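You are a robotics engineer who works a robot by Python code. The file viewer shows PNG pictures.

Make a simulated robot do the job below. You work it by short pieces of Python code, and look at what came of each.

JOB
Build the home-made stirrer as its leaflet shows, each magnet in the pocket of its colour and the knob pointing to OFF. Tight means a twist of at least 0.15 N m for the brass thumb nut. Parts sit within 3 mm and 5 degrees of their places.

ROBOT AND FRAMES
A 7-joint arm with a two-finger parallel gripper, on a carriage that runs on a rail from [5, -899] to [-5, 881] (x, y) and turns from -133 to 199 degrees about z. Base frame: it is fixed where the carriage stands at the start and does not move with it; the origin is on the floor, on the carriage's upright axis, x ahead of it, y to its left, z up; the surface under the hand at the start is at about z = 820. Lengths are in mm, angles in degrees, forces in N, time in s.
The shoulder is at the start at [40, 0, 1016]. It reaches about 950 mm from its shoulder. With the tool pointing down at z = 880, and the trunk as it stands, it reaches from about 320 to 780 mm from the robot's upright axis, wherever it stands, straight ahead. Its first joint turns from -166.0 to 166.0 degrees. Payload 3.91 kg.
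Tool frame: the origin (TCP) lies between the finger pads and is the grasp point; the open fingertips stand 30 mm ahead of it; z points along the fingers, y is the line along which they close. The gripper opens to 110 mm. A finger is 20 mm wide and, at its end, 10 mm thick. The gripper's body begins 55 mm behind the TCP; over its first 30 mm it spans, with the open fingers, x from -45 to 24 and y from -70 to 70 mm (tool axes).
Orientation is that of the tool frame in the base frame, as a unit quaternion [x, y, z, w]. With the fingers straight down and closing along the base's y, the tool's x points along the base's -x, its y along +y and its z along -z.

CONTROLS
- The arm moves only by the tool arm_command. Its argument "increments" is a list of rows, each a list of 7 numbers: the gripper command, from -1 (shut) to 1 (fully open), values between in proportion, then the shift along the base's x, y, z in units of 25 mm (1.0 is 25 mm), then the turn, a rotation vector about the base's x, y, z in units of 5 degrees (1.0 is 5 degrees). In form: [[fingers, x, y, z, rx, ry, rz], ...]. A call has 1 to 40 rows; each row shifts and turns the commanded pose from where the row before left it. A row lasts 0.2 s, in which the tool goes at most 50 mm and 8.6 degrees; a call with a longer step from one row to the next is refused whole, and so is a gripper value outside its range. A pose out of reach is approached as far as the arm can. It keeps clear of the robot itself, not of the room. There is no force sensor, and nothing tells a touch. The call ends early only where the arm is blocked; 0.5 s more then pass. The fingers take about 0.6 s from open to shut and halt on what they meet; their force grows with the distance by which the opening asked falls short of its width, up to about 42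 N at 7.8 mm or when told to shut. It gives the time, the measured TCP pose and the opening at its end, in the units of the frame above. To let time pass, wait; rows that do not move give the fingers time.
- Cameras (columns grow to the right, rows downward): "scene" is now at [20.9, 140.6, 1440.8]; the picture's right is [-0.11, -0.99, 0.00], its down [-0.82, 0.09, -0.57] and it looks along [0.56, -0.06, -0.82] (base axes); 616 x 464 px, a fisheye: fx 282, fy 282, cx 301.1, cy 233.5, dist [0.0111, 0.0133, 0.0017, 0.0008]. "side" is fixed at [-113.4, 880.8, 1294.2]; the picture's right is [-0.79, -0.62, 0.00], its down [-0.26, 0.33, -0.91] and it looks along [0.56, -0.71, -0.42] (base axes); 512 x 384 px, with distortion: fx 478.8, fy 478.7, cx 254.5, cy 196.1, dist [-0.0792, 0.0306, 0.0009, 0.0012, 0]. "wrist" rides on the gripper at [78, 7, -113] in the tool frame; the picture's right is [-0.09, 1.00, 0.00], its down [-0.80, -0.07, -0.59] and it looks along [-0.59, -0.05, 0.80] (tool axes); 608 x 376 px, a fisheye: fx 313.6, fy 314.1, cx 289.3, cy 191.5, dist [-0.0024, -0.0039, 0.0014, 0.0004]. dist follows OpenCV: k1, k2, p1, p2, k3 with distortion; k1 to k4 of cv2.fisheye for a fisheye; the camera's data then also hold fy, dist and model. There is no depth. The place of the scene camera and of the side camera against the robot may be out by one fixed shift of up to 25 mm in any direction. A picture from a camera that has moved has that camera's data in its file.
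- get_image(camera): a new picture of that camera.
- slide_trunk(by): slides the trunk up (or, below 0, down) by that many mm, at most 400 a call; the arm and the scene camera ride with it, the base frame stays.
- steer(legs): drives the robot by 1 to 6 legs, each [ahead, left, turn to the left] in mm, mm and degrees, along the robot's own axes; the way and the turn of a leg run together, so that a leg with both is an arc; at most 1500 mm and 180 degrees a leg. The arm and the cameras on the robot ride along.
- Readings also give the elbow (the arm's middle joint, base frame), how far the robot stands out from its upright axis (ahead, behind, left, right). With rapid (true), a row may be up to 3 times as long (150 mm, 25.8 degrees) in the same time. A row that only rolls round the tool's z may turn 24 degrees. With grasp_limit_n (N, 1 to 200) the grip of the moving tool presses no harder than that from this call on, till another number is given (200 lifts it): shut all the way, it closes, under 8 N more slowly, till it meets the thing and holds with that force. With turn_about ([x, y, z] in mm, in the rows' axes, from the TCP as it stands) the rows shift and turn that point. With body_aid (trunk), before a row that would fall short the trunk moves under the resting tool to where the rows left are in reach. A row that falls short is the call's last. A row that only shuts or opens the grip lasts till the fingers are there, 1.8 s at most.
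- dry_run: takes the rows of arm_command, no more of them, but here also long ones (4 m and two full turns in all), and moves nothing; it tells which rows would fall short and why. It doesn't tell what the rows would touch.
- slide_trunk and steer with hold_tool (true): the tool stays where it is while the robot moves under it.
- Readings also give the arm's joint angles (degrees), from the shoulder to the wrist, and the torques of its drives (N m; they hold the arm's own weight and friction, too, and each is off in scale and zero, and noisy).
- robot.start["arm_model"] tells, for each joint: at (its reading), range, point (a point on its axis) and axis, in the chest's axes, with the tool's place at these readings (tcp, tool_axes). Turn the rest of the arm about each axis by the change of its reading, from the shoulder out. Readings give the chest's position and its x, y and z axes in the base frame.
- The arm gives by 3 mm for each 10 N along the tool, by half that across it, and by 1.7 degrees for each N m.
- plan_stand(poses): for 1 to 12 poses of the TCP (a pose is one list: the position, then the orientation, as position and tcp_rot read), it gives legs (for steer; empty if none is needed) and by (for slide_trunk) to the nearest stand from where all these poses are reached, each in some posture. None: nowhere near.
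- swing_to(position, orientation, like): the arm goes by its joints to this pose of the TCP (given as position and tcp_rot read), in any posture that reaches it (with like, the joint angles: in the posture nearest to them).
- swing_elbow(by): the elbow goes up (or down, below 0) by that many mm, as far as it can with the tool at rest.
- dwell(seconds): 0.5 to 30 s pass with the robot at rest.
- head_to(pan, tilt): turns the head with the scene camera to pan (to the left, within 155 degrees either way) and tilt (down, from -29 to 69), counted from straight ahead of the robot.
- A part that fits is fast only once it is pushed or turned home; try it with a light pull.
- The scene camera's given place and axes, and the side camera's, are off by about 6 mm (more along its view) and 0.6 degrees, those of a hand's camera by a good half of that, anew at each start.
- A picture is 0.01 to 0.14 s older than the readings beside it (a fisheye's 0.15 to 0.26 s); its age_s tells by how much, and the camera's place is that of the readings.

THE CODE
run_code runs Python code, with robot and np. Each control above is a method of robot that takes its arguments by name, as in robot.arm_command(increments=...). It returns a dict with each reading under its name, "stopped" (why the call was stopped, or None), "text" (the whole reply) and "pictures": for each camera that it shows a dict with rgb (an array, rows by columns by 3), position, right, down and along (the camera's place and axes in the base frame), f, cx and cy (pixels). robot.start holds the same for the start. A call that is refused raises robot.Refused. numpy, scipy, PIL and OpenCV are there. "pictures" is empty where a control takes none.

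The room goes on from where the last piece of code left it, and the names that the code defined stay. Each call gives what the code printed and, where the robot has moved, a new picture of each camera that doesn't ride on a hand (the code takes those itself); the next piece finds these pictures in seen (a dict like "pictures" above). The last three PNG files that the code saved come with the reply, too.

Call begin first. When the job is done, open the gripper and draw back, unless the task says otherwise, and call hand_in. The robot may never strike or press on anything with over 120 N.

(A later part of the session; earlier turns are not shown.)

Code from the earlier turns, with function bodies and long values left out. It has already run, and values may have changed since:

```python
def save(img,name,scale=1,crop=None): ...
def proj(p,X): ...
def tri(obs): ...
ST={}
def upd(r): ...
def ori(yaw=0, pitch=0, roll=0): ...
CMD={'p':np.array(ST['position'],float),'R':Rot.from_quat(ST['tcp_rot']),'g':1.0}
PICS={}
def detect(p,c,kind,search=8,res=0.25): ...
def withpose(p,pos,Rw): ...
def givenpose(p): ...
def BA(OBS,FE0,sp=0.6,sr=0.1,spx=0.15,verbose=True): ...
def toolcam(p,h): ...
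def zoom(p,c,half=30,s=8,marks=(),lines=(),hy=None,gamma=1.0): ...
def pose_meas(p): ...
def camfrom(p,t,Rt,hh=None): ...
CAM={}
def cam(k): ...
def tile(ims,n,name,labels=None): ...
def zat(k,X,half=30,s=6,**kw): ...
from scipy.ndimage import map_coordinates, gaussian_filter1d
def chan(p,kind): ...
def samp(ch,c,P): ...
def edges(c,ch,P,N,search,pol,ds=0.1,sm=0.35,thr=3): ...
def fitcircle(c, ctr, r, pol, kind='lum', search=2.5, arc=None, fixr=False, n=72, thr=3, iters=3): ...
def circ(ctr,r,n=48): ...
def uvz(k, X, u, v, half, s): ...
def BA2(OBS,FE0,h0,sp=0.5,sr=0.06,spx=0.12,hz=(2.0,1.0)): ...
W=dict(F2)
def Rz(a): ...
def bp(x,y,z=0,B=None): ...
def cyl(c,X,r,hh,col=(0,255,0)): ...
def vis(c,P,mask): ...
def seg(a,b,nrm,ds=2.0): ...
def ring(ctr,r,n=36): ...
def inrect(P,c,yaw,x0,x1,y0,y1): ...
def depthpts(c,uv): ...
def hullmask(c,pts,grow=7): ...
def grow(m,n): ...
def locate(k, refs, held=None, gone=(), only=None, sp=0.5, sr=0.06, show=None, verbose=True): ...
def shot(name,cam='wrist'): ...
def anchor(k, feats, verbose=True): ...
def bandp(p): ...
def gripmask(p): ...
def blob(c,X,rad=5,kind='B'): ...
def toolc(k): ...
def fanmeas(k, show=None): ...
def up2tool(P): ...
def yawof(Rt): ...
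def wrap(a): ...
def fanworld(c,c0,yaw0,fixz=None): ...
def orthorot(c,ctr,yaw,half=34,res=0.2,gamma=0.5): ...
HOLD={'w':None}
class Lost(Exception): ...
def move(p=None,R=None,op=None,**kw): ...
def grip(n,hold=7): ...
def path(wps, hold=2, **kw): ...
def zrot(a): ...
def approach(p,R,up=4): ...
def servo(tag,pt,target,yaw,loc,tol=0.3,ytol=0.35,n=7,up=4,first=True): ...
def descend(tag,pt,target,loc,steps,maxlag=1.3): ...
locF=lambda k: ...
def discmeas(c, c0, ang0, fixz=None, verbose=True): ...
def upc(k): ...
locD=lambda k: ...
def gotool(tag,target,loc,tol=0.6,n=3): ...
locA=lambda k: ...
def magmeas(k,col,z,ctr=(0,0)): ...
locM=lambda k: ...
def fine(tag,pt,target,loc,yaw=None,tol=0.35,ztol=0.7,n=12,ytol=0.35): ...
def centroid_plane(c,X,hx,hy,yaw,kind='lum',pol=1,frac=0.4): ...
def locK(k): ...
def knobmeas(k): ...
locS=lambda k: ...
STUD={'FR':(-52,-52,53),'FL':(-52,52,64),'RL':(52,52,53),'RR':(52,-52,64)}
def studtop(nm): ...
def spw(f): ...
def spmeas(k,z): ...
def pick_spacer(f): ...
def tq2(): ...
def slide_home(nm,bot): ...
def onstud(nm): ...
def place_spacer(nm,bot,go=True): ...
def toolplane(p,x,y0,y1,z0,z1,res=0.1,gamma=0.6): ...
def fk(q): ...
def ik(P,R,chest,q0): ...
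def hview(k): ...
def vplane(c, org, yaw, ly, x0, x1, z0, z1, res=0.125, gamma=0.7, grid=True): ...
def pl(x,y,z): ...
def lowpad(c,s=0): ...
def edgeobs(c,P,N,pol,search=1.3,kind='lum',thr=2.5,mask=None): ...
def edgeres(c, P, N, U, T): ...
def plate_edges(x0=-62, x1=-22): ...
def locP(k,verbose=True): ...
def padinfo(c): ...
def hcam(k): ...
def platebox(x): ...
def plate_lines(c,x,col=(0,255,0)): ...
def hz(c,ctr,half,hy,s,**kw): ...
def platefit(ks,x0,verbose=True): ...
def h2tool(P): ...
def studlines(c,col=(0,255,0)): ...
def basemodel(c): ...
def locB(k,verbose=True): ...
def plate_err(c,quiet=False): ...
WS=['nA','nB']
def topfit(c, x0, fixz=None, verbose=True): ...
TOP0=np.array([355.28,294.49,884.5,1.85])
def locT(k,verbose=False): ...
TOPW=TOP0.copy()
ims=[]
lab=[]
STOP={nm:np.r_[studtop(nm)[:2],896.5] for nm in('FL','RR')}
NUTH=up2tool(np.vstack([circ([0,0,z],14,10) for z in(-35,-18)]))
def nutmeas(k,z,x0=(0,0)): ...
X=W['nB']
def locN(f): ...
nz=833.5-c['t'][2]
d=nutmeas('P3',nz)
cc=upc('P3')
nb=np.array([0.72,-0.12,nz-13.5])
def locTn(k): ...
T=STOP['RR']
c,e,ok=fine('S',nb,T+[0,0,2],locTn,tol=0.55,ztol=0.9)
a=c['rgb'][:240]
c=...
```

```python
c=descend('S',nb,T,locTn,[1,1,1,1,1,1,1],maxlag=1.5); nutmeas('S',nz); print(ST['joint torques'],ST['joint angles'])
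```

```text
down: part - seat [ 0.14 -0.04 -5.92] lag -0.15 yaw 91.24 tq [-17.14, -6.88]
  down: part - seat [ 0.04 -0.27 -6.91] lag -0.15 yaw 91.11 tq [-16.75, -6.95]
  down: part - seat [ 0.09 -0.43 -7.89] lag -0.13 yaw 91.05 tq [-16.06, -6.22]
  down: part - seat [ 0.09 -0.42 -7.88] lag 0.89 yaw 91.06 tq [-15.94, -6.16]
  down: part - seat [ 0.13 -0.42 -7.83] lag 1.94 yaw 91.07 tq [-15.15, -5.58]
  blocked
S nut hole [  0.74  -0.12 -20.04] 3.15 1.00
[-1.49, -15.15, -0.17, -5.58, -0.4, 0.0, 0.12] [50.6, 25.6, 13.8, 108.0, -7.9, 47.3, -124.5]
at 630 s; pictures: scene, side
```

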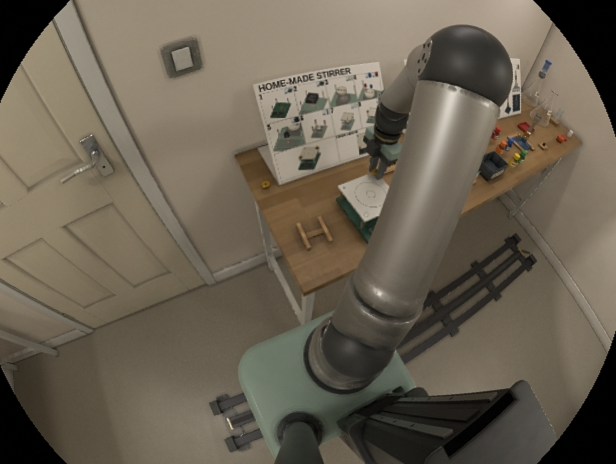

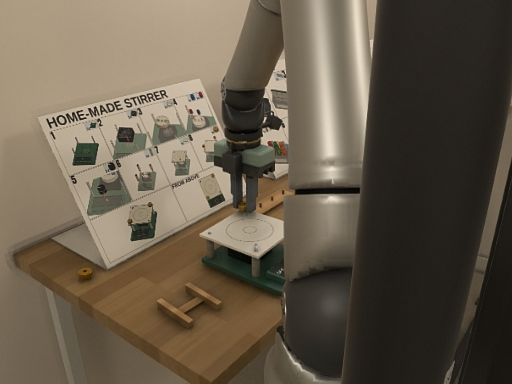

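```python
YAW={'y':91.5}
def turn(da,pt,dz=0,astep=8,hold=2):
    v=up2tool(pt); Pc=CMD['p']+CMD['R'].apply(v); n=int(np.ceil(abs(da)/astep)); wps=[]
    for f in np.linspace(0,1,n+1)[1:]:
        R=ori(YAW['y']+da*f); wps.append((Pc+[0,0,dz*f]-R.apply(v),R,50,astep+1))
    path(wps,hold=hold); YAW['y']+=da
def t7(n=3):
    v=[ST['joint torques'][6]]
    for i in range(n-1): v.append(upd(robot.dwell(seconds=0.5))['joint torques'][6])
    return np.mean(v)
def report(nm,pt,tag='S'):
    shot(tag); c=locTn(tag); P=c['t']+c['Rt'].apply(up2tool(pt))
    print('yaw %.0f'%YAW['y'],'nut-seat',P-np.r_[STOP[nm][:2],TOP0[2]],'lag %.2f'%(c['t'][2]-CMD['p'][2]),'plate seen',c['seen']-TOP0,'t7',ST['joint torques'][6],'t2',ST['joint torques'][1],'op',ST['opening'],'q7',ST['joint angles'][6])
    return c,P
for i in range(6):
    turn(-45,nb,dz=-0.12); c,P=report('RR',nb)
    if abs(ST['joint torques'][6])>0.4: break
nutmeas('S',nz); save(c['rgb'][:240],'a.png',2)
```

```text
yaw 46 nut-seat [ 0.3  -0.44  4.13] lag 2.74 plate seen [ 0.75  0.33  0.71 -0.62] t7 0.17 t2 -13.76 op 22.2 q7 -84.5
yaw 2 nut-seat [ 0.28 -0.31  4.  ] lag 2.74 plate seen [ 1.23  0.84  0.61 -0.52] t7 0.12 t2 -14.81 op 22.2 q7 -44.4
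yaw -44 nut-seat [ 0.19 -0.12  4.31] lag 3.15 plate seen [ 1.03 -0.2  -0.5  -0.18] t7 0.11 t2 -15.49 op 22.2 q7 -4.5
yaw -88 nut-seat [ 0.4  -0.14  3.65] lag 2.62 plate seen [ 0.16  0.08  0.13 -0.18] t7 0.13 t2 -16.09 op 22.2 q7 35.5
yaw -134 nut-seat [0.78 0.17 3.61] lag 2.70 plate seen [-0.61 -0.49  0.44 -0.44] t7 0.22 t2 -15.41 op 22.2 q7 74.7
yaw -178 nut-seat [ 0.63 -0.13  3.35] lag 2.56 plate seen [-0.68  0.92 -0.   -0.55] t7 0.09 t2 -15.56 op 22.2 q7 113.2
S nut hole [  0.85  -0.14 -20.04] 3.19 1.00
at 640 s; pictures: scene, side, a.png
```

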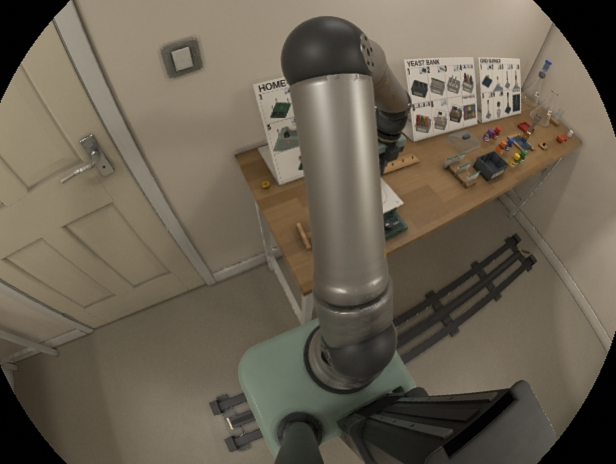

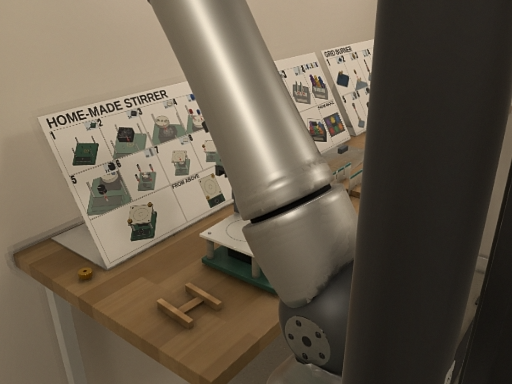

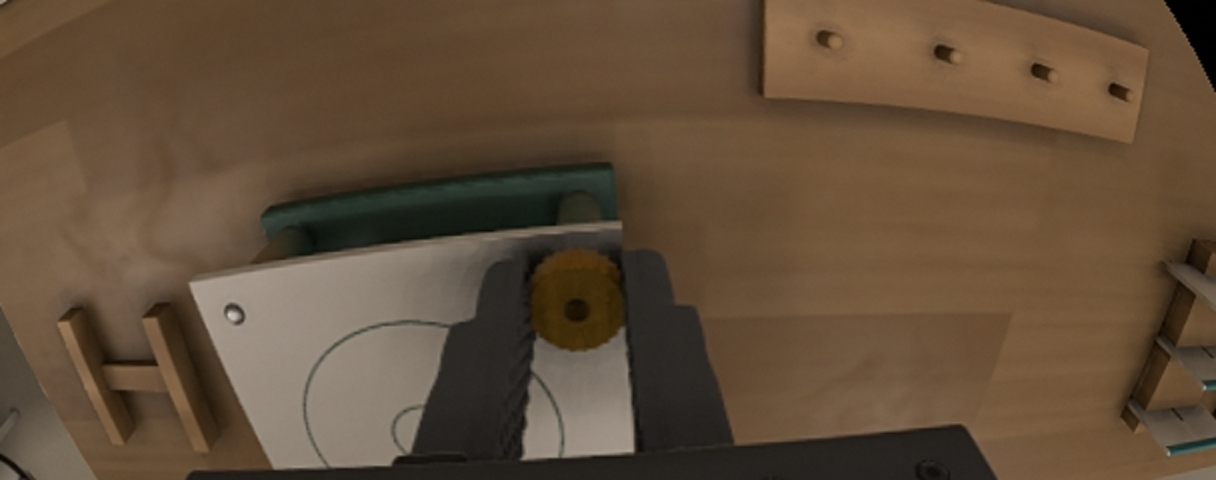

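```python
def roll(da,dz=0,rate=24,hold=2):
    n=int(np.ceil(abs(da)/rate))
    if dz!=0: n=int(np.ceil(abs(da)/8.))
    rows=[[float(CMD['g']),0,0,float(dz/n/25),0,0,float(da/n/5)]]*n+[[float(CMD['g']),0,0,0,0,0,0]]*hold
    for i in range(0,len(rows),40):
        r=upd(robot.arm_command(increments=rows[i:i+40]))
        if r['stopped']: print(r['text']); raise Lost(r['stopped'])
    YAW['y']+=da; CMD['R']=ori(YAW['y']); CMD['p']=CMD['p']+[0,0,dz]
def seenut(tag,ztop):
    # nut centre in the world, and tool offset from it, with the fingers open
    shot(tag); c=locTn(tag); cc=upc(tag); z=ztop-c['t'][2]
    d=fitcircle(cc,[0,0,z],3.1,1,'R',search=2.0,thr=2); d2=fitcircle(cc,d['c'],11.6,-1,'R-B',search=1.2,arc=[(-70,70)],fixr=True,thr=2)
    return c,d,d2
def regrip(nm,gap,y0=95,force=15,unload=0):
    if unload: move(CMD['p']+[0,0,unload],step=2,hold=1,quiet=True)
    move(op=36,hold=3,quiet=True)
    roll(y0-YAW['y'])
    ztop=TOP0[2]+gap+13.5
    for i in range(3):
        c,d,d2=seenut('S',ztop); off=d['c'].copy()
        e=np.r_[(Rz(YAW['y'])@[off[0],off[1]+0.1,0])[:2],(ztop+20)-c['t'][2]]
        print('  open: nut in tool',d['c'],'r %.2f'%d['r'],d2 and d2['c'],'plate seen',c['seen']-TOP0,'t7',ST['joint torques'][6])
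        if np.hypot(*e[:2])<0.55 and abs(e[2])<0.9: break
        if i<2: move(CMD['p']+e*0.6,step=2,hold=2,quiet=True)
    move(op=0,hold=6,grasp_limit_n=force,quiet=True); HOLD['w']=ST['opening']
    return np.array([off[0],-0.1,TOP0[2]+gap-c['t'][2]])
gap=3.35
for s_ in range(2):
    pt=regrip('RR',gap,unload=2.0 if s_==0 else 0)
    c,P=report('RR',pt)
    for i in range(3):
        roll(-92,dz=-92/360); c,P=report('RR',pt)
    gap-=276/360
print(gap); save(c['rgb'][:240],'a.png',2)
```

```text
open: nut in tool [  0.55   0.63 -20.63] r 3.19 [  0.73   0.75 -20.63] plate seen [-2.42 -1.34 -0.31  2.32] t7 0.14
  open: nut in tool [  0.51   0.78 -20.74] r 3.20 [  0.71   0.8  -20.74] plate seen [ 0.1   0.79 -0.46  0.35] t7 0.14
  open: nut in tool [ -0.11  -0.07 -19.57] r 3.17 [  0.08  -0.04 -19.57] plate seen [-0.45  0.86  0.57  0.37] t7 0.09
yaw 95 nut-seat [ 0.08 -0.51  3.38] lag 0.94 plate seen [-0.4   0.87  0.54  0.34] t7 0.15 t2 -17.31 op 23.2 q7 -127.3
yaw 3 nut-seat [ 0.17 -0.16  3.79] lag 1.61 plate seen [ 0.18  0.09 -0.38 -0.73] t7 0.14 t2 -18.33 op 23.2 q7 -45.1
yaw -89 nut-seat [0.45 0.44 3.37] lag 1.44 plate seen [ 0.2   0.22 -0.54 -0.52] t7 0.13 t2 -16.45 op 23.2 q7 36.4
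yaw -181 nut-seat [ 1.51 -0.05  3.13] lag 1.46 plate seen [-0.73  0.37  0.08 -0.55] t7 0.09 t2 -16.6 op 23.2 q7 116.3
  open: nut in tool [  0.55  -1.11 -20.61] r 3.19 [  0.67  -1.04 -20.61] plate seen [-1.62 -0.04 -0.17  1.98] t7 0.15
  open: nut in tool [  0.38   0.32 -20.49] r 3.19 [  0.53   0.39 -20.49] plate seen [-0.54  1.02 -0.4   0.41] t7 0.13
  open: nut in tool [ -0.86  -0.08 -19.57] r 3.17 [ -0.69   0.01 -19.57] plate seen [0.41 0.34 0.66 0.43] t7 0.09
yaw 95 nut-seat [ 0.13 -0.96  2.93] lag 1.92 plate seen [0.22 0.89 0.32 0.46] t7 0.14 t2 -17.3 op 23.0 q7 -126.9
yaw 3 nut-seat [-0.96 -0.26  2.95] lag 2.20 plate seen [-0.37  0.78 -0.18  0.16] t7 0.08 t2 -16.54 op 22.4 q7 -44.6
yaw -89 nut-seat [0.47 1.59 3.05] lag 2.56 plate seen [ 0.26  0.54 -0.03 -0.49] t7 0.13 t2 -16.84 op 22.4 q7 37.0
yaw -181 nut-seat [ 2.22 -0.39  3.11] lag 2.87 plate seen [-0.7   0.97 -1.12 -0.37] t7 0.1 t2 -17.13 op 22.4 q7 116.3
1.8166666666666669
at 674 s; pictures: scene, side, a.png
```

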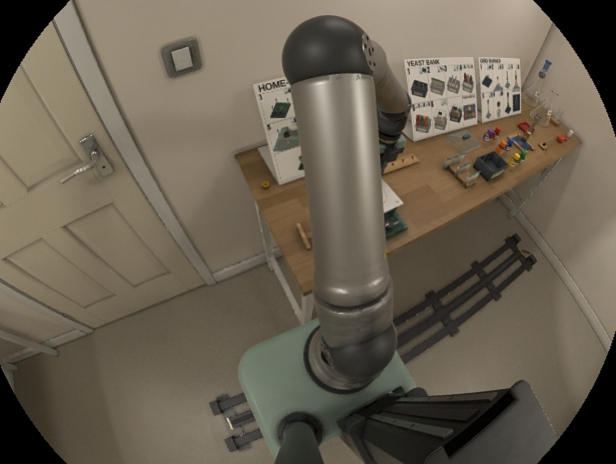

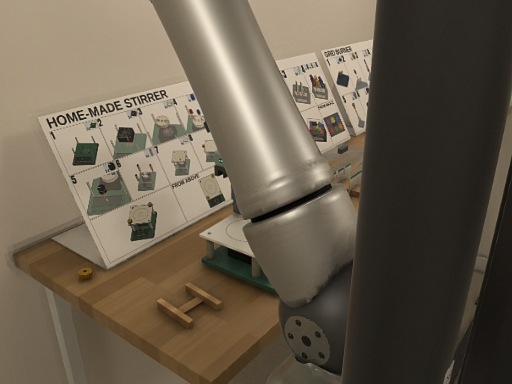

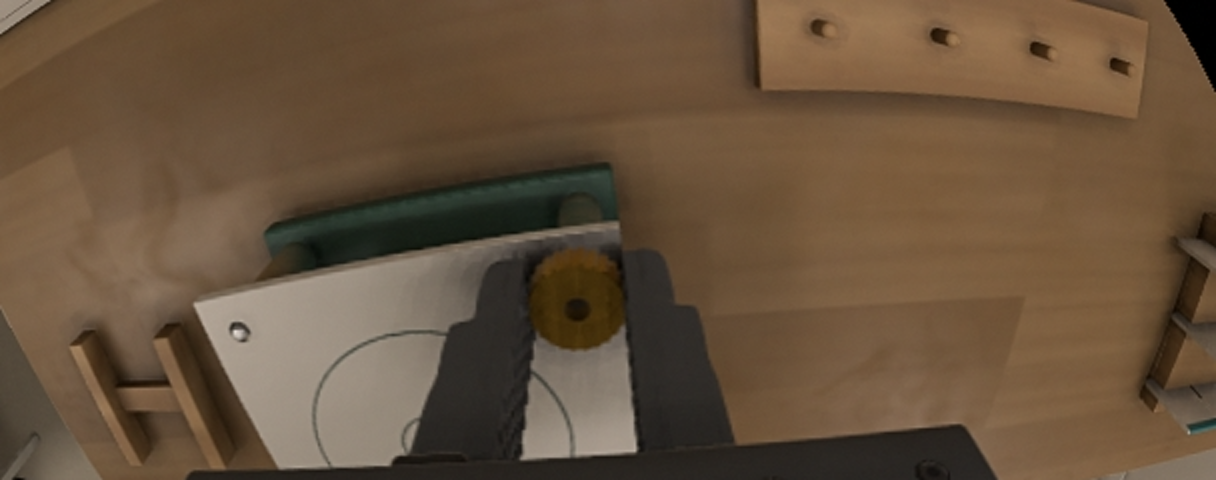

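```python
def survey(nm,zg,yaws,up=0):
    obs=[]
    for yw in yaws:
        if abs(yw-YAW['y'])>0.1: roll(yw-YAW['y'],hold=5)
        k='Q%d'%yw; shot(k); c=locT(k); d=fitcircle(c,np.r_[STOP[nm][:2],zg],3.1,1,'R',search=2.4,thr=2)
        print('  yaw',yw,'hole',d['c']-np.r_[STOP[nm][:2],0],'r %.2f q %.2f'%(d['r'],d['q']),'plate seen',c['seen']-TOP0); obs.append((c,d['uv']))
    X,e=tri(obs); print('nut top',X-np.r_[STOP[nm][:2],TOP0[2]],'gap %.2f'%(X[2]-TOP0[2]-13.5),e); return X
nutmeas('S',-19.57)
move(CMD['p']+[0,0,1.5],step=2,hold=1,quiet=True)
move(op=80,hold=4,quiet=True)
move(CMD['p']+[0,0,12],step=4,hold=3,quiet=True)
X=survey('RR',900,[-181,-90,0,90])
tile([zat('Q%d'%y,X-[0,0,6],40,6,gamma=.7) for y in(-181,-90,0,90)],2,'a.png')
```

```text
S nut hole [  0.43   0.03 -19.57] 3.14 1.00
  yaw -181 hole [  0.69  -0.01 900.  ] r 3.18 q 1.00 plate seen [-0.46  0.31 -0.2   0.05]
  yaw -90 hole [  0.36  -0.   900.  ] r 3.34 q 0.78 plate seen [-0.09  0.96 -1.2   0.36]
  yaw 0 hole [  0.38  -0.22 900.  ] r 3.16 q 1.00 plate seen [-0.57  0.65 -0.78  0.28]
  yaw 90 hole [  0.16  -0.43 900.  ] r 3.17 q 1.00 plate seen [-0.47  1.03 -0.12  0.6 ]
nut top [ 0.38 -0.15 15.16] gap 1.66 [array([0.4, 0.2]), array([ 0.1, -0. ]), array([ 0.1, -0.3]), array([-0.4,  0.2])]
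at 684 s; pictures: scene, side, a.png
```

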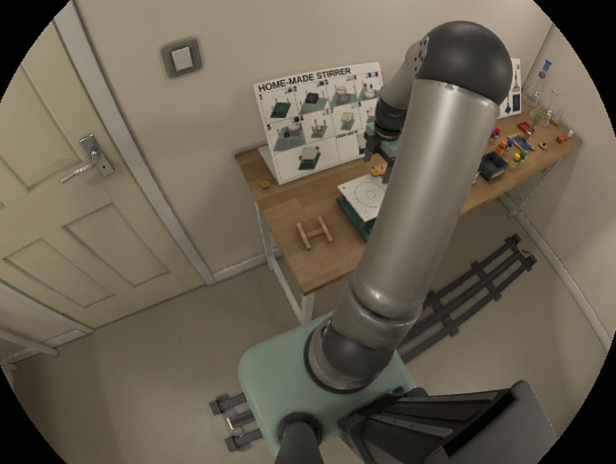

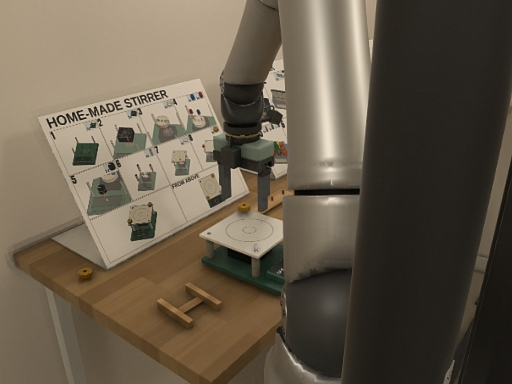

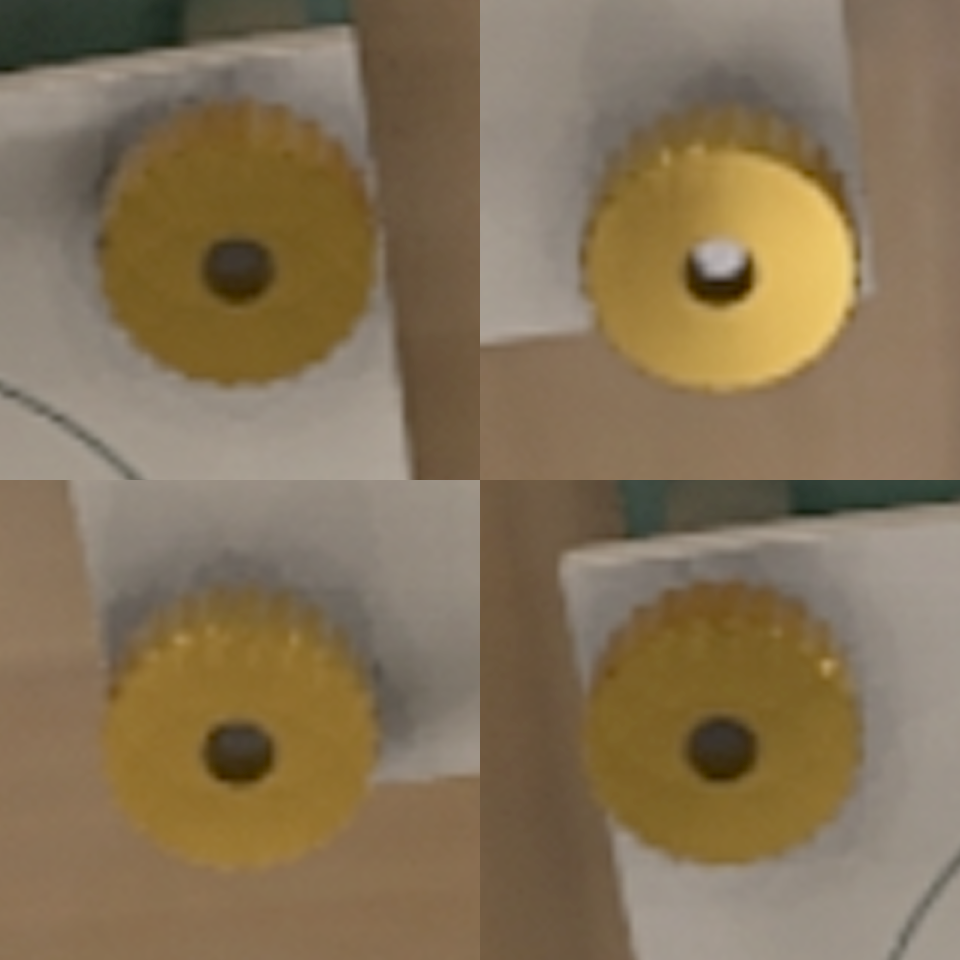

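```python
def regrip(nm,gap,y0=95,force=15,unload=0):
    if unload: move(CMD['p']+[0,0,unload],step=2,hold=1,quiet=True)
    move(op=40,hold=3,quiet=True)
    if abs(y0-YAW['y'])>0.1: roll(y0-YAW['y'],hold=5)
    ztop=TOP0[2]+gap+13.5
    for i in range(4):
        c,d,d2=seenut('S',ztop); off=d['c'].copy()
        e=np.r_[(Rz(YAW['y'])@[off[0],off[1]+0.1,0])[:2],(ztop+20)-c['t'][2]]
        print('  open: nut in tool',d['c'],'r %.2f'%d['r'],'plate seen',c['seen']-TOP0,'t7',ST['joint torques'][6])
        if np.hypot(*e[:2])<0.6 and abs(e[2])<0.9: break
        if i<3: move(CMD['p']+e*np.where(np.abs(e)>1.5,0.9,0.5),step=3,hold=3,quiet=True)
    move(op=0,hold=6,grasp_limit_n=force,quiet=True); HOLD['w']=ST['opening']
    return np.array([off[0],-0.1,TOP0[2]+gap-c['t'][2]])
gap=1.66
move(CMD['p']+[0,0,-12],op=40,step=4,hold=3,quiet=True)
pt=regrip('RR',gap,y0=90)
for i in range(3):
    roll(-90,dz=-0.25); c,P=report('RR',pt)
gap-=0.75
pt=regrip('RR',gap)
base7=[]
for i in range(14):
    roll(-20,dz=-20/360); gap-=20/360; c,P=report('RR',pt); base7.append(ST['joint torques'][6])
    if abs(ST['joint torques'][6]-0.12)>0.1 or abs(c['seen'][3]-TOP0[3])>2: break
print(gap,np.mean(base7),np.std(base7))
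```

```text
open: nut in tool [  0.03  -1.31 -22.75] r 3.18 plate seen [-0.32 -1.19  0.46  0.37] t7 0.06
  open: nut in tool [  0.16  -1.17 -20.13] r 3.21 plate seen [-0.77 -1.14  0.72  0.35] t7 0.11
  open: nut in tool [  0.79  -0.11 -20.21] r 3.18 plate seen [0.05 0.69 0.24 0.78] t7 0.11
  open: nut in tool [  0.35   0.08 -20.13] r 3.23 plate seen [0.04 0.72 0.27 0.81] t7 0.15
yaw 0 nut-seat [ 0.6  -0.23  0.92] lag 2.63 plate seen [ 0.97  1.18 -0.24 -0.53] t7 0.18 t2 -18.22 op 23.6 q7 -42.7
yaw -90 nut-seat [ 0.36 -0.2   1.09] lag 3.05 plate seen [ 0.92  1.84 -0.04  0.27] t7 0.05 t2 -16.65 op 23.6 q7 35.5
yaw -180 nut-seat [ 0.65 -0.25  0.86] lag 3.07 plate seen [0.31 2.66 0.49 0.39] t7 0.06 t2 -16.57 op 23.2 q7 112.8
  open: nut in tool [  0.84   0.38 -19.75] r 3.22 plate seen [ 0.75 -0.03 -0.19  0.96] t7 0.17
  open: nut in tool [  0.43  -0.5  -19.84] r 3.26 plate seen [ 0.1   0.95 -0.89  0.83] t7 0.13
yaw 75 nut-seat [ 0.33 -0.16  0.83] lag 2.68 plate seen [ 0.79  3.06 -0.2   0.51] t7 0.12 t2 -17.38 op 22.3 q7 -109.8
yaw 55 nut-seat [-0.2   1.73 -0.65] lag 1.26 plate seen [ 1.49 -0.34  1.7   0.59] t7 0.12 t2 -16.95 op 22.3 q7 -92.4
yaw 35 nut-seat [ 0.49 -0.22  1.01] lag 2.98 plate seen [1.1  2.18 0.28 0.59] t7 0.1 t2 -17.95 op 22.3 q7 -74.4
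yaw 15 nut-seat [ 0.44 -0.27  0.84] lag 2.86 plate seen [ 0.53  2.16 -0.15  0.89] t7 0.21 t2 -17.75 op 22.3 q7 -56.7
yaw -5 nut-seat [ 0.32 -0.29  1.  ] lag 3.08 plate seen [ 1.34  2.56 -0.7   0.58] t7 0.17 t2 -16.39 op 22.3 q7 -38.6
yaw -25 nut-seat [ 0.14 -0.28  1.23] lag 3.36 plate seen [1.23 1.83 0.09 0.59] t7 0.19 t2 -17.65 op 22.3 q7 -20.8
yaw -45 nut-seat [0.16 0.03 1.46] lag 3.65 plate seen [ 0.49  1.08 -0.82  0.61] t7 0.08 t2 -16.8 op 22.3 q7 -3.1
yaw -65 nut-seat [0.27 0.09 0.93] lag 3.18 plate seen [ 0.57  1.52 -0.53  0.37] t7 0.16 t2 -16.4 op 22.3 q7 14.2
yaw -85 nut-seat [0.51 0.31 1.17] lag 3.47 plate seen [ 0.96  1.83 -0.61  0.07] t7 0.09 t2 -18.12 op 22.3 q7 31.9
yaw -105 nut-seat [0.61 0.21 1.14] lag 3.49 plate seen [ 1.21  1.65 -0.05  0.26] t7 0.2 t2 -17.41 op 22.3 q7 49.7
yaw -125 nut-seat [0.91 0.26 1.16] lag 3.57 plate seen [0.5  1.75 0.59 0.11] t7 0.08 t2 -17.65 op 22.3 q7 65.7
yaw -145 nut-seat [0.97 0.14 1.04] lag 3.51 plate seen [ 0.07  1.69 -0.2   0.08] t7 0.1 t2 -17.35 op 22.3 q7 83.1
yaw -165 nut-seat [0.84 0.06 1.07] lag 3.60 plate seen [ 0.89  1.36 -0.36  0.22] t7 0.06 t2 -17.41 op 22.3 q7 100.3
yaw -185 nut-seat [ 0.78 -0.33  1.01] lag 3.59 plate seen [0.14 1.95 0.13 0.84] t7 0.15 t2 -19.07 op 22.3 q7 117.3
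0.13222222222222188 0.13071428571428573 0.04727794498106546
at 726 s; pictures: scene, side
```

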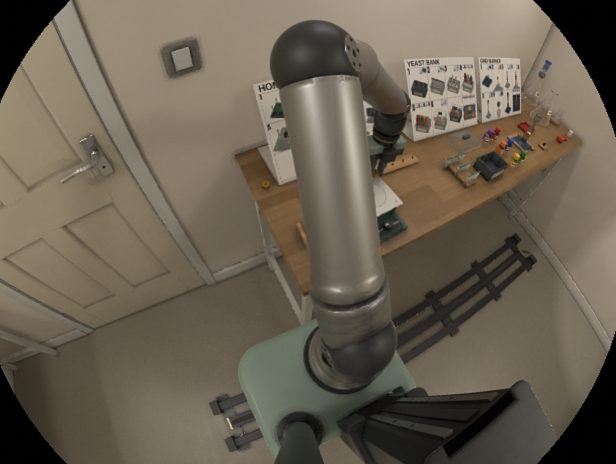

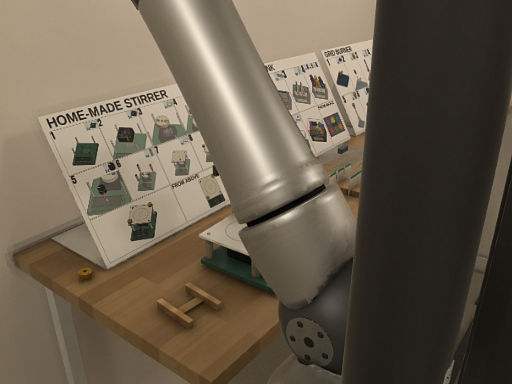

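```python
TOPW=TOP0+[0.6,1.6,0,0.4]
move(op=80,hold=4,quiet=True)
move(CMD['p']+[0,0,12],step=4,hold=3,quiet=True)
X=survey('RR',898.3,[-185,-90,0,90])
tile([zat('Q%d'%y,X-[0,0,6],40,6,gamma=.7) for y in(-185,-90,0,90)],2,'a.png')
```

```text
yaw -185 hole [  0.76   0.06 898.3 ] r 3.24 q 1.00 plate seen [-0.09  1.58  0.66  0.66]
  yaw -90 hole [  0.39   0.03 898.3 ] r 3.39 q 1.00 plate seen [ 0.27  1.37 -0.22  0.92]
  yaw 0 hole [  0.27  -0.16 898.3 ] r 3.30 q 1.00 plate seen [ 1.01  2.49 -0.46  0.9 ]
  yaw 90 hole [  0.1   -0.31 898.3 ] r 3.24 q 1.00 plate seen [0.3  1.37 0.66 1.1 ]
nut top [ 0.37 -0.08 13.41] gap -0.09 [array([0.4, 0.3]), array([-0. , -0.2]), array([ 0.2, -0.2]), array([-0.5,  0.1])]
at 735 s; pictures: scene, side, a.png
```

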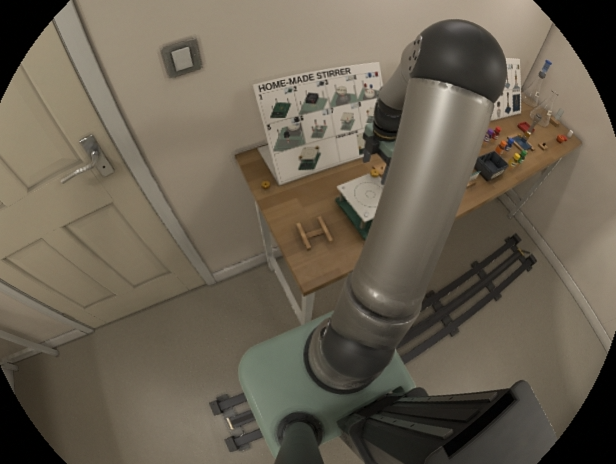

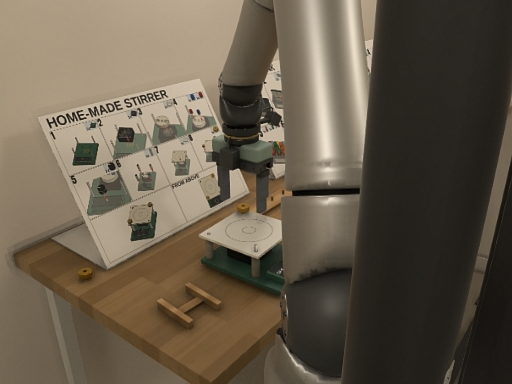

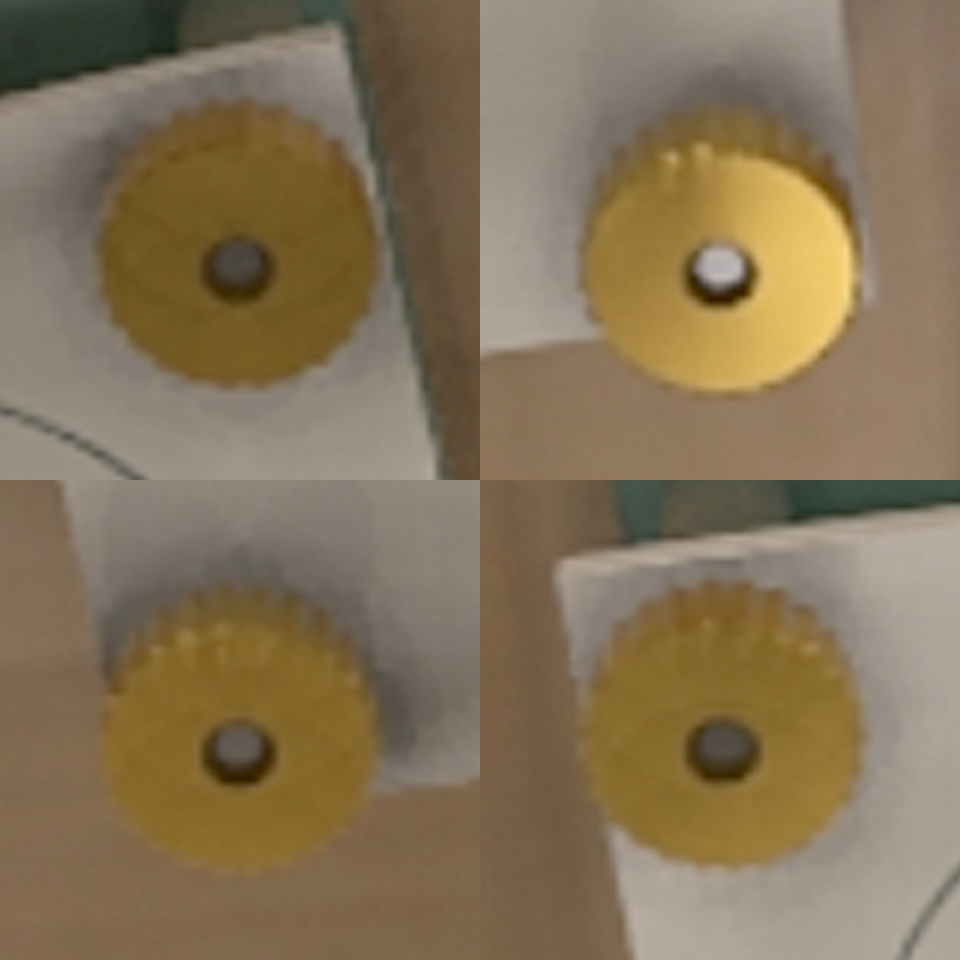

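```python
move(CMD['p']+[0,0,-12],op=40,step=4,hold=3,quiet=True)
pt=regrip('RR',0,y0=90,force=20)
def tighten_steps(nm,pt,n,da,thr=0.13,ref=None):
    for i in range(n):
        roll(-da,hold=2); v=[ST['joint torques'][6]]
        if abs(v[0]-0.12)>0.08: v+=[upd(robot.dwell(seconds=0.5))['joint torques'][6] for j in range(2)]
        shot('S'); c=locTn('S'); s=c['seen']-TOP0
        print('yaw %.0f'%YAW['y'],'t7',v,'tool yaw lag %.2f'%wrap(yawof(pose_meas(PICS['S'])[1])-YAW['y']),'plate seen',s,'op',ST['opening'])
        if abs(np.mean(v)-0.12)>thr or (ref is not None and abs(s[3]-ref)>1.3): return True
    return False
print(tighten_steps('RR',pt,27,10,ref=0.7))
```

```text
open: nut in tool [ -0.08  -0.92 -21.45] r 3.24 plate seen [ 0.29  1.98 -0.19  1.18] t7 0.11
  open: nut in tool [ -0.06  -0.97 -20.9 ] r 3.30 plate seen [0.36 2.13 0.13 1.24] t7 0.16
  open: nut in tool [  0.48   0.06 -19.93] r 3.30 plate seen [0.9  1.81 0.6  1.17] t7 0.12
yaw 80 t7 [0.05] tool yaw lag -0.59 plate seen [0.63 2.32 0.31 0.72] op 23.3
yaw 70 t7 [0.08] tool yaw lag -0.27 plate seen [1.34 2.1  0.4  0.55] op 23.3
yaw 60 t7 [0.1] tool yaw lag -0.53 plate seen [ 1.29  2.11 -0.39  0.18] op 23.3
yaw 50 t7 [0.09] tool yaw lag -0.26 plate seen [ 0.48  2.08 -0.52  0.47] op 23.3
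yaw 40 t7 [0.06] tool yaw lag -0.44 plate seen [ 1.1   2.88 -0.54  0.25] op 23.3
yaw 30 t7 [0.12] tool yaw lag -0.24 plate seen [ 1.3   2.69 -0.48  0.48] op 23.3
yaw 20 t7 [0.16] tool yaw lag -0.27 plate seen [ 0.64  2.76 -0.22  0.35] op 23.3
yaw 10 t7 [0.14] tool yaw lag -0.39 plate seen [1.01 1.95 0.12 0.24] op 23.3
yaw 0 t7 [0.15] tool yaw lag -0.26 plate seen [ 1.62  2.55 -0.09  0.14] op 23.3
yaw -10 t7 [0.18] tool yaw lag -0.28 plate seen [1.35 2.24 0.13 0.34] op 23.3
yaw -20 t7 [0.25, 0.17, 0.2] tool yaw lag -0.36 plate seen [ 0.61  1.97 -0.03  1.23] op 23.3
yaw -30 t7 [0.23, 0.14, 0.19] tool yaw lag -0.24 plate seen [ 0.48  1.3  -1.13  1.  ] op 23.3
yaw -40 t7 [0.25, 0.2, 0.17] tool yaw lag -0.16 plate seen [ 0.65  1.13 -0.27  1.07] op 23.3
yaw -50 t7 [0.18] tool yaw lag -0.23 plate seen [ 1.63  3.14 -0.44  0.2 ] op 23.3
yaw -60 t7 [0.24, 0.22, 0.19] tool yaw lag -0.15 plate seen [ 1.37  1.71 -0.03  1.1 ] op 23.3
yaw -70 t7 [0.24, 0.15, 0.13] tool yaw lag -0.28 plate seen [0.52 2.08 0.41 1.09] op 23.3
yaw -80 t7 [0.16] tool yaw lag -0.50 plate seen [1.13 1.86 0.34 0.5 ] op 22.5
yaw -90 t7 [0.14] tool yaw lag -0.27 plate seen [1.41 2.79 1.   0.3 ] op 22.4
yaw -100 t7 [0.22, 0.21, 0.15] tool yaw lag -0.17 plate seen [0.71 1.67 0.36 1.07] op 22.4
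yaw -110 t7 [0.26, 0.21, 0.12] tool yaw lag -0.24 plate seen [-0.44  1.75  0.92  1.03] op 22.4
yaw -120 t7 [0.3, 0.18, 0.21] tool yaw lag -0.08 plate seen [-0.18  1.1   0.34  0.93] op 22.4
yaw -130 t7 [0.3, 0.22, 0.17] tool yaw lag -0.12 plate seen [-0.19  1.63  0.37  0.73] op 22.4
yaw -140 t7 [0.19] tool yaw lag -0.08 plate seen [1.15 1.58 0.56 0.72] op 22.4
yaw -150 t7 [0.32, 0.2, 0.26] tool yaw lag -0.24 plate seen [0.13 2.46 0.44 0.78] op 22.4
True
at 770 s; pictures: scene, side
```

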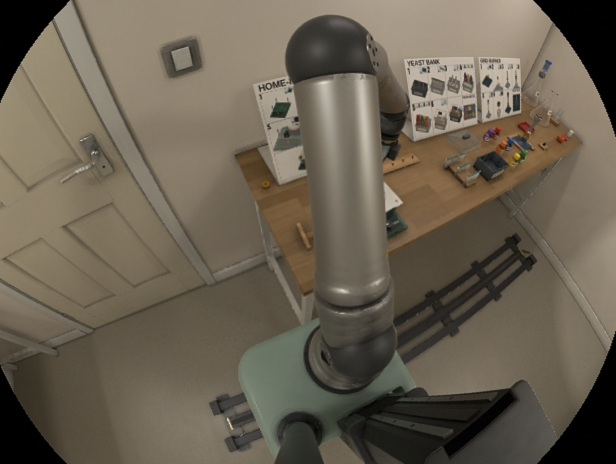

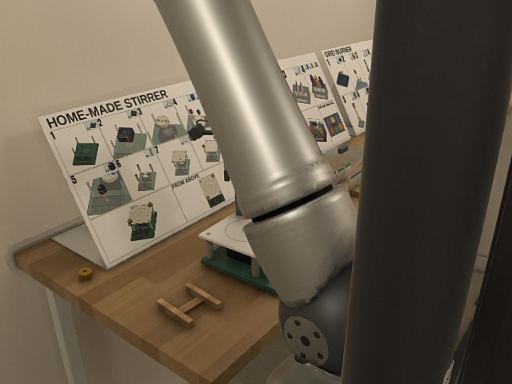

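```python
def ribs(k,z):
    cc=upc(k); d=fitcircle(cc,[0,0,z],3.15,1,'R',search=2.0,thr=2); ch=chan(cc,'B')
    a=np.radians(np.arange(-48,48.1,0.5)); out=[]
    for a0 in(0,):
        N=np.c_[np.cos(a+a0),np.sin(a+a0),0*a]; rr=np.arange(10.8,12.61,0.3)
        v,_=samp(ch,cc,d['c']+N[:,None,:]*rr[None,:,None]); v=v.mean(1); v=v-gaussian_filter1d(v,20); w=np.hanning(len(v))
        sp={n:(w*v*np.exp(-1j*n*a)).sum()/w.sum() for n in(20,22,24,26,28,30)}
    return d['c'],sp
TOPW=TOP0+[0.6,2.0,0,0.7]
pt=regrip('RR',0,y0=-90,force=42)
print('rest',[upd(robot.dwell(seconds=0.5))['joint torques'][6] for j in range(4)])
ims=[]
for i in range(8):
    if i: roll(-5,hold=1)
    v=[ST['joint torques'][6]]; v+=[upd(robot.dwell(seconds=0.5))['joint torques'][6] for j in range(1)]
    shot('S'); c=locTn('S'); s=c['seen']-TOP0; ctr,sp=ribs('S',-20)
    print('yaw %.0f'%YAW['y'],'t7',v,'plate seen',s,'op',ST['opening'],ctr,{n:round(abs(z),2) for n,z in sp.items()},'phase24 %.1f'%(-np.degrees(np.angle(sp[24]))/24))
    cc=upc('S'); ims.append(zoom(cc,proj(cc,[0,0,-23])[0],32,5,gamma=.7))
    if v[0]>0.45 or abs(s[3]-0.8)>1.5: break
tile(ims,4,'a.png')
```

```text
open: nut in tool [  1.13   0.44 -20.94] r 3.33 plate seen [ 1.89  2.48 -0.19  0.98] t7 0.16
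  open: nut in tool [  0.75  -0.4  -19.86] r 3.34 plate seen [ 0.77  1.43 -0.76  0.88] t7 0.15
  open: nut in tool [  0.24  -0.28 -20.78] r 3.33 plate seen [ 0.62  1.4  -0.72  0.88] t7 0.09
rest [0.12, 0.16, 0.07, 0.14]
yaw -90 t7 [0.14, 0.02] plate seen [ 0.56  1.23 -0.65  0.94] op 22.6 [  0.01  -0.06 -20.  ] {20: np.float64(0.42), 22: np.float64(1.0), 24: np.float64(1.34), 26: np.float64(1.2), 28: np.float64(0.78), 30: np.float64(0.48)} phase24 3.2
yaw -95 t7 [0.34, 0.29] plate seen [ 1.05  1.65 -0.07  0.83] op 22.6 [  0.09  -0.11 -20.  ] {20: np.float64(0.48), 22: np.float64(0.92), 24: np.float64(1.1), 26: np.float64(0.85), 28: np.float64(0.42), 30: np.float64(0.36)} phase24 3.1
yaw -100 t7 [0.37, 0.19] plate seen [ 0.14  2.33 -0.42  0.93] op 22.6 [  0.06  -0.07 -20.  ] {20: np.float64(0.32), 22: np.float64(0.84), 24: np.float64(1.14), 26: np.float64(1.03), 28: np.float64(0.63), 30: np.float64(0.28)} phase24 3.2
yaw -105 t7 [0.36, 0.3] plate seen [0.6  2.72 0.14 0.77] op 22.6 [  0.09  -0.06 -20.  ] {20: np.float64(0.14), 22: np.float64(0.48), 24: np.float64(0.78), 26: np.float64(0.75), 28: np.float64(0.47), 30: np.float64(0.26)} phase24 3.3
yaw -110 t7 [0.4, 0.32] plate seen [ 0.54  2.27 -0.91  0.81] op 22.6 [  0.07  -0.04 -20.  ] {20: np.float64(0.25), 22: np.float64(0.38), 24: np.float64(0.59), 26: np.float64(0.55), 28: np.float64(0.34), 30: np.float64(0.16)} phase24 2.6
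yaw -115 t7 [0.36, 0.34] plate seen [ 0.12  1.94 -0.06  0.81] op 22.6 [ -0.36  -0.09 -20.  ] {20: np.float64(0.29), 22: np.float64(0.64), 24: np.float64(0.79), 26: np.float64(0.59), 28: np.float64(0.28), 30: np.float64(0.31)} phase24 5.8
yaw -120 t7 [0.31, 0.24] plate seen [ 1.06  1.87 -0.16  0.76] op 22.6 [ -0.87  -0.06 -20.  ] {20: np.float64(0.73), 22: np.float64(1.3), 24: np.float64(1.51), 26: np.float64(1.17), 28: np.float64(0.53), 30: np.float64(0.04)} phase24 -4.5
yaw -125 t7 [0.19, 0.17] plate seen [ 0.43  1.74 -0.27  0.61] op 22.5 [ -0.85  -0.06 -20.  ] {20: np.float64(0.66), 22: np.float64(0.3), 24: np.float64(0.73), 26: np.float64(0.77), 28: np.float64(0.46), 30: np.float64(0.34)} phase24 0.6
at 787 s; pictures: scene, side, a.png
```

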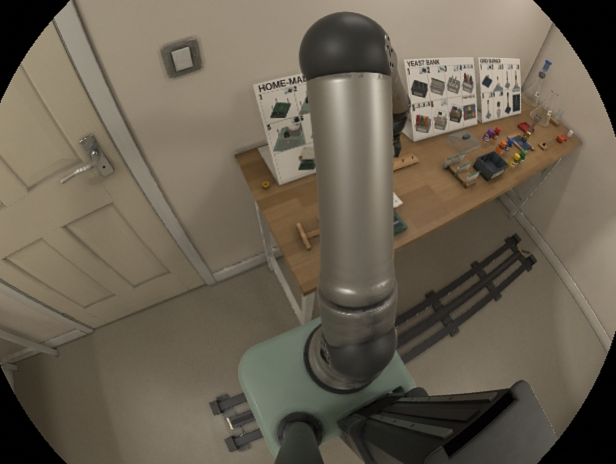

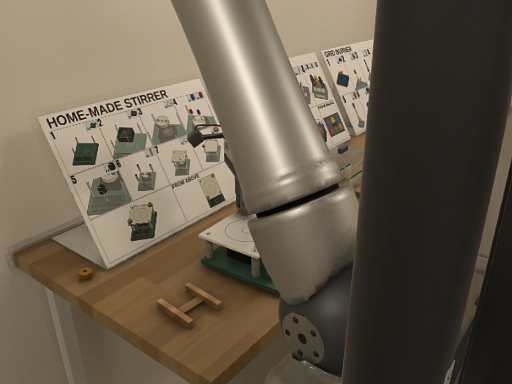

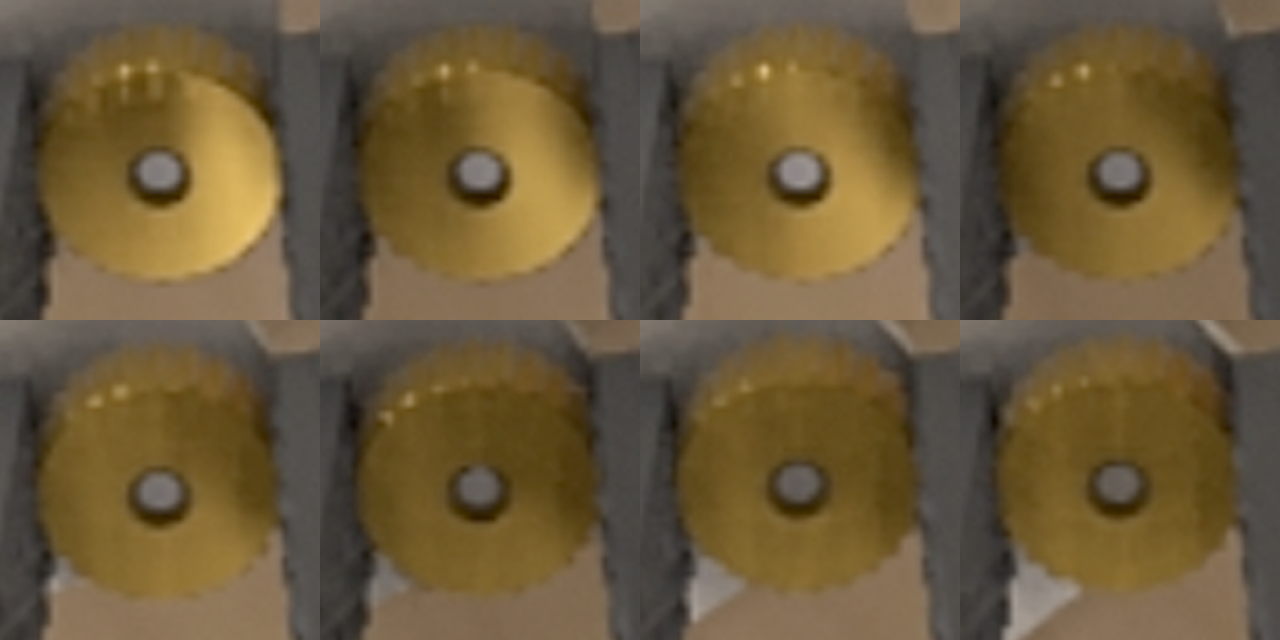

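```python
def ribs2(k,z):
    ctr,sp=ribs(k,z); return ctr,abs(sp[24]),-np.degrees(np.angle(sp[24]))/24
def baseline(n=6):
    v1=[];v2=[];lg=[]
    for i in range(n):
        roll(-5,hold=1); v1.append(ST['joint torques'][6]); v2.append(upd(robot.dwell(seconds=0.5))['joint torques'][6]); shot('S'); lg.append(wrap(yawof(pose_meas(PICS['S'])[1])-YAW['y']))
    print('free: t7',v1,v2,'means %.3f %.3f'%(np.mean(v1),np.mean(v2)),'yaw lag %.2f'%np.mean(lg))
def final_turn(n,da=4,stop=0.55,ref=0.8):
    ims=[]
    for i in range(n+1):
        if i: roll(-da,hold=1)
        v=[ST['joint torques'][6]]; v+=[upd(robot.dwell(seconds=0.5))['joint torques'][6]]
        shot('S'); c=locTn('S'); s=c['seen']-TOP0; ctr,am,ph=ribs2('S',-20)
        print('yaw %.0f'%YAW['y'],'t7',v,'lag %.2f'%wrap(yawof(pose_meas(PICS['S'])[1])-YAW['y']),'plate seen',s,'op',ST['opening'],ctr[:2],'rib %.1f (%.1f)'%(ph,am))
        cc=upc('S'); ims.append(zoom(cc,proj(cc,[0,0,-23])[0],32,5,gamma=.7))
        if v[0]>stop or abs(s[3]-ref)>2.5: break
    tile(ims,4,'a.png')
move(op=40,hold=3,quiet=True); roll(75,hold=4); baseline()
pt=regrip('RR',0,y0=YAW['y'],force=200)
final_turn(7)
```

```text
free: t7 [0.1, 0.15, 0.16, 0.13, 0.1, 0.12] [0.08, 0.05, 0.09, 0.12, 0.06, 0.09] means 0.127 0.082 yaw lag -0.29
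  open: nut in tool [ -0.47   0.1  -20.38] r 3.36 plate seen [0.33 1.85 0.1  0.76] t7 0.12
yaw -80 t7 [0.08, 0.06] lag -0.14 plate seen [0.3  1.83 0.12 0.85] op 22.9 [-0.68 -0.04] rib -1.5 (1.5)
yaw -84 t7 [0.23, 0.2] lag 0.01 plate seen [-0.04  2.28 -0.51  0.79] op 22.9 [-0.29 -0.09] rib 3.0 (1.6)
yaw -88 t7 [0.24, 0.24] lag -0.13 plate seen [ 0.32  1.85 -0.66  0.76] op 22.8 [-0.33 -0.1 ] rib -7.2 (1.5)
yaw -92 t7 [0.23, 0.11] lag -0.05 plate seen [-0.25  0.99  0.23  0.9 ] op 22.0 [-0.22 -0.13] rib -3.5 (1.2)
yaw -96 t7 [0.23, 0.17] lag -0.15 plate seen [0.88 1.94 0.18 1.  ] op 21.9 [-0.67 -0.15] rib -0.1 (1.4)
yaw -100 t7 [0.36, 0.26] lag -0.03 plate seen [ 0.47  1.9  -0.41  0.68] op 22.0 [-0.55 -0.07] rib 3.5 (1.2)
yaw -104 t7 [0.43, 0.27] lag -0.11 plate seen [0.4  1.78 0.09 0.75] op 22.1 [-0.63 -0.05] rib 5.0 (1.0)
yaw -108 t7 [0.42, 0.33] lag 0.04 plate seen [ 0.07  1.93 -0.86  0.73] op 22.1 [-0.67 -0.08] rib 4.9 (1.1)
at 806 s; pictures: scene, side, a.png
```

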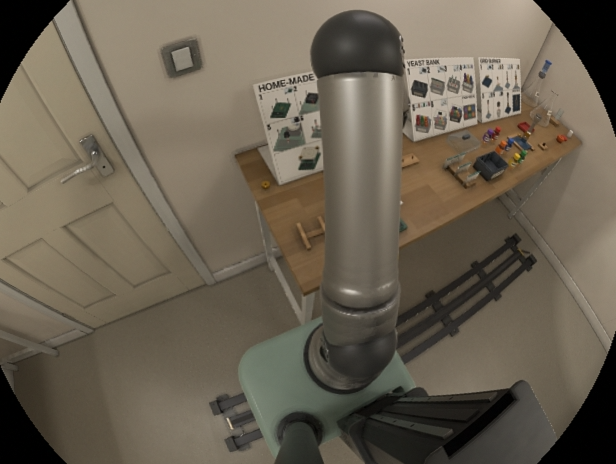

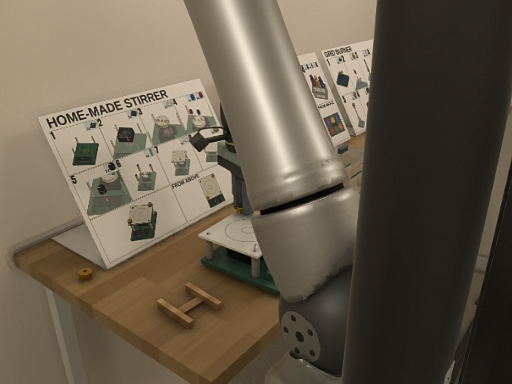

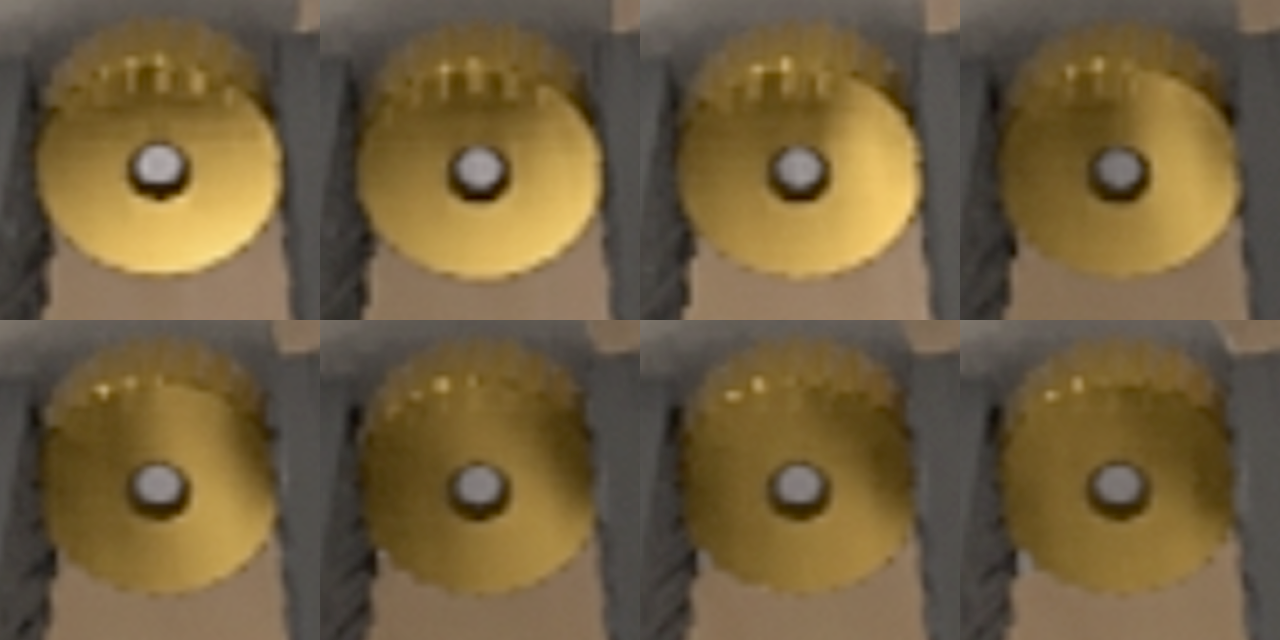

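```python
move(op=44,hold=4,quiet=True)
move(CMD['p']+[0,0,45],step=8,quiet=True)
roll(90-YAW['y'],hold=2)
X=W['nA']
move([470,480,975],step=20,quiet=True)
move([X[0]-1,X[1]+1,960],step=15,hold=4)
shot('P0'); c=locN('nA')('P0'); print(c['t'],pose_meas(PICS['P0'])[0],ST['elbow'])
save(c['rgb'][:240],'a.png',2)
```

```text
t 816.8 pos [551.1, 523.2, 964.6] op 44.0 err [-0.45  0.65  4.6 ] [ 0.    0.   -0.49] q [11.5, 25.7, 11.0, 99.3, -5.7, 55.5, -88.1] stopped None
[550.88 523.68 965.85] [550.42 522.54 965.85] [230.8, 520.8, 1343.3]
at 817 s; pictures: scene, side, a.png
```

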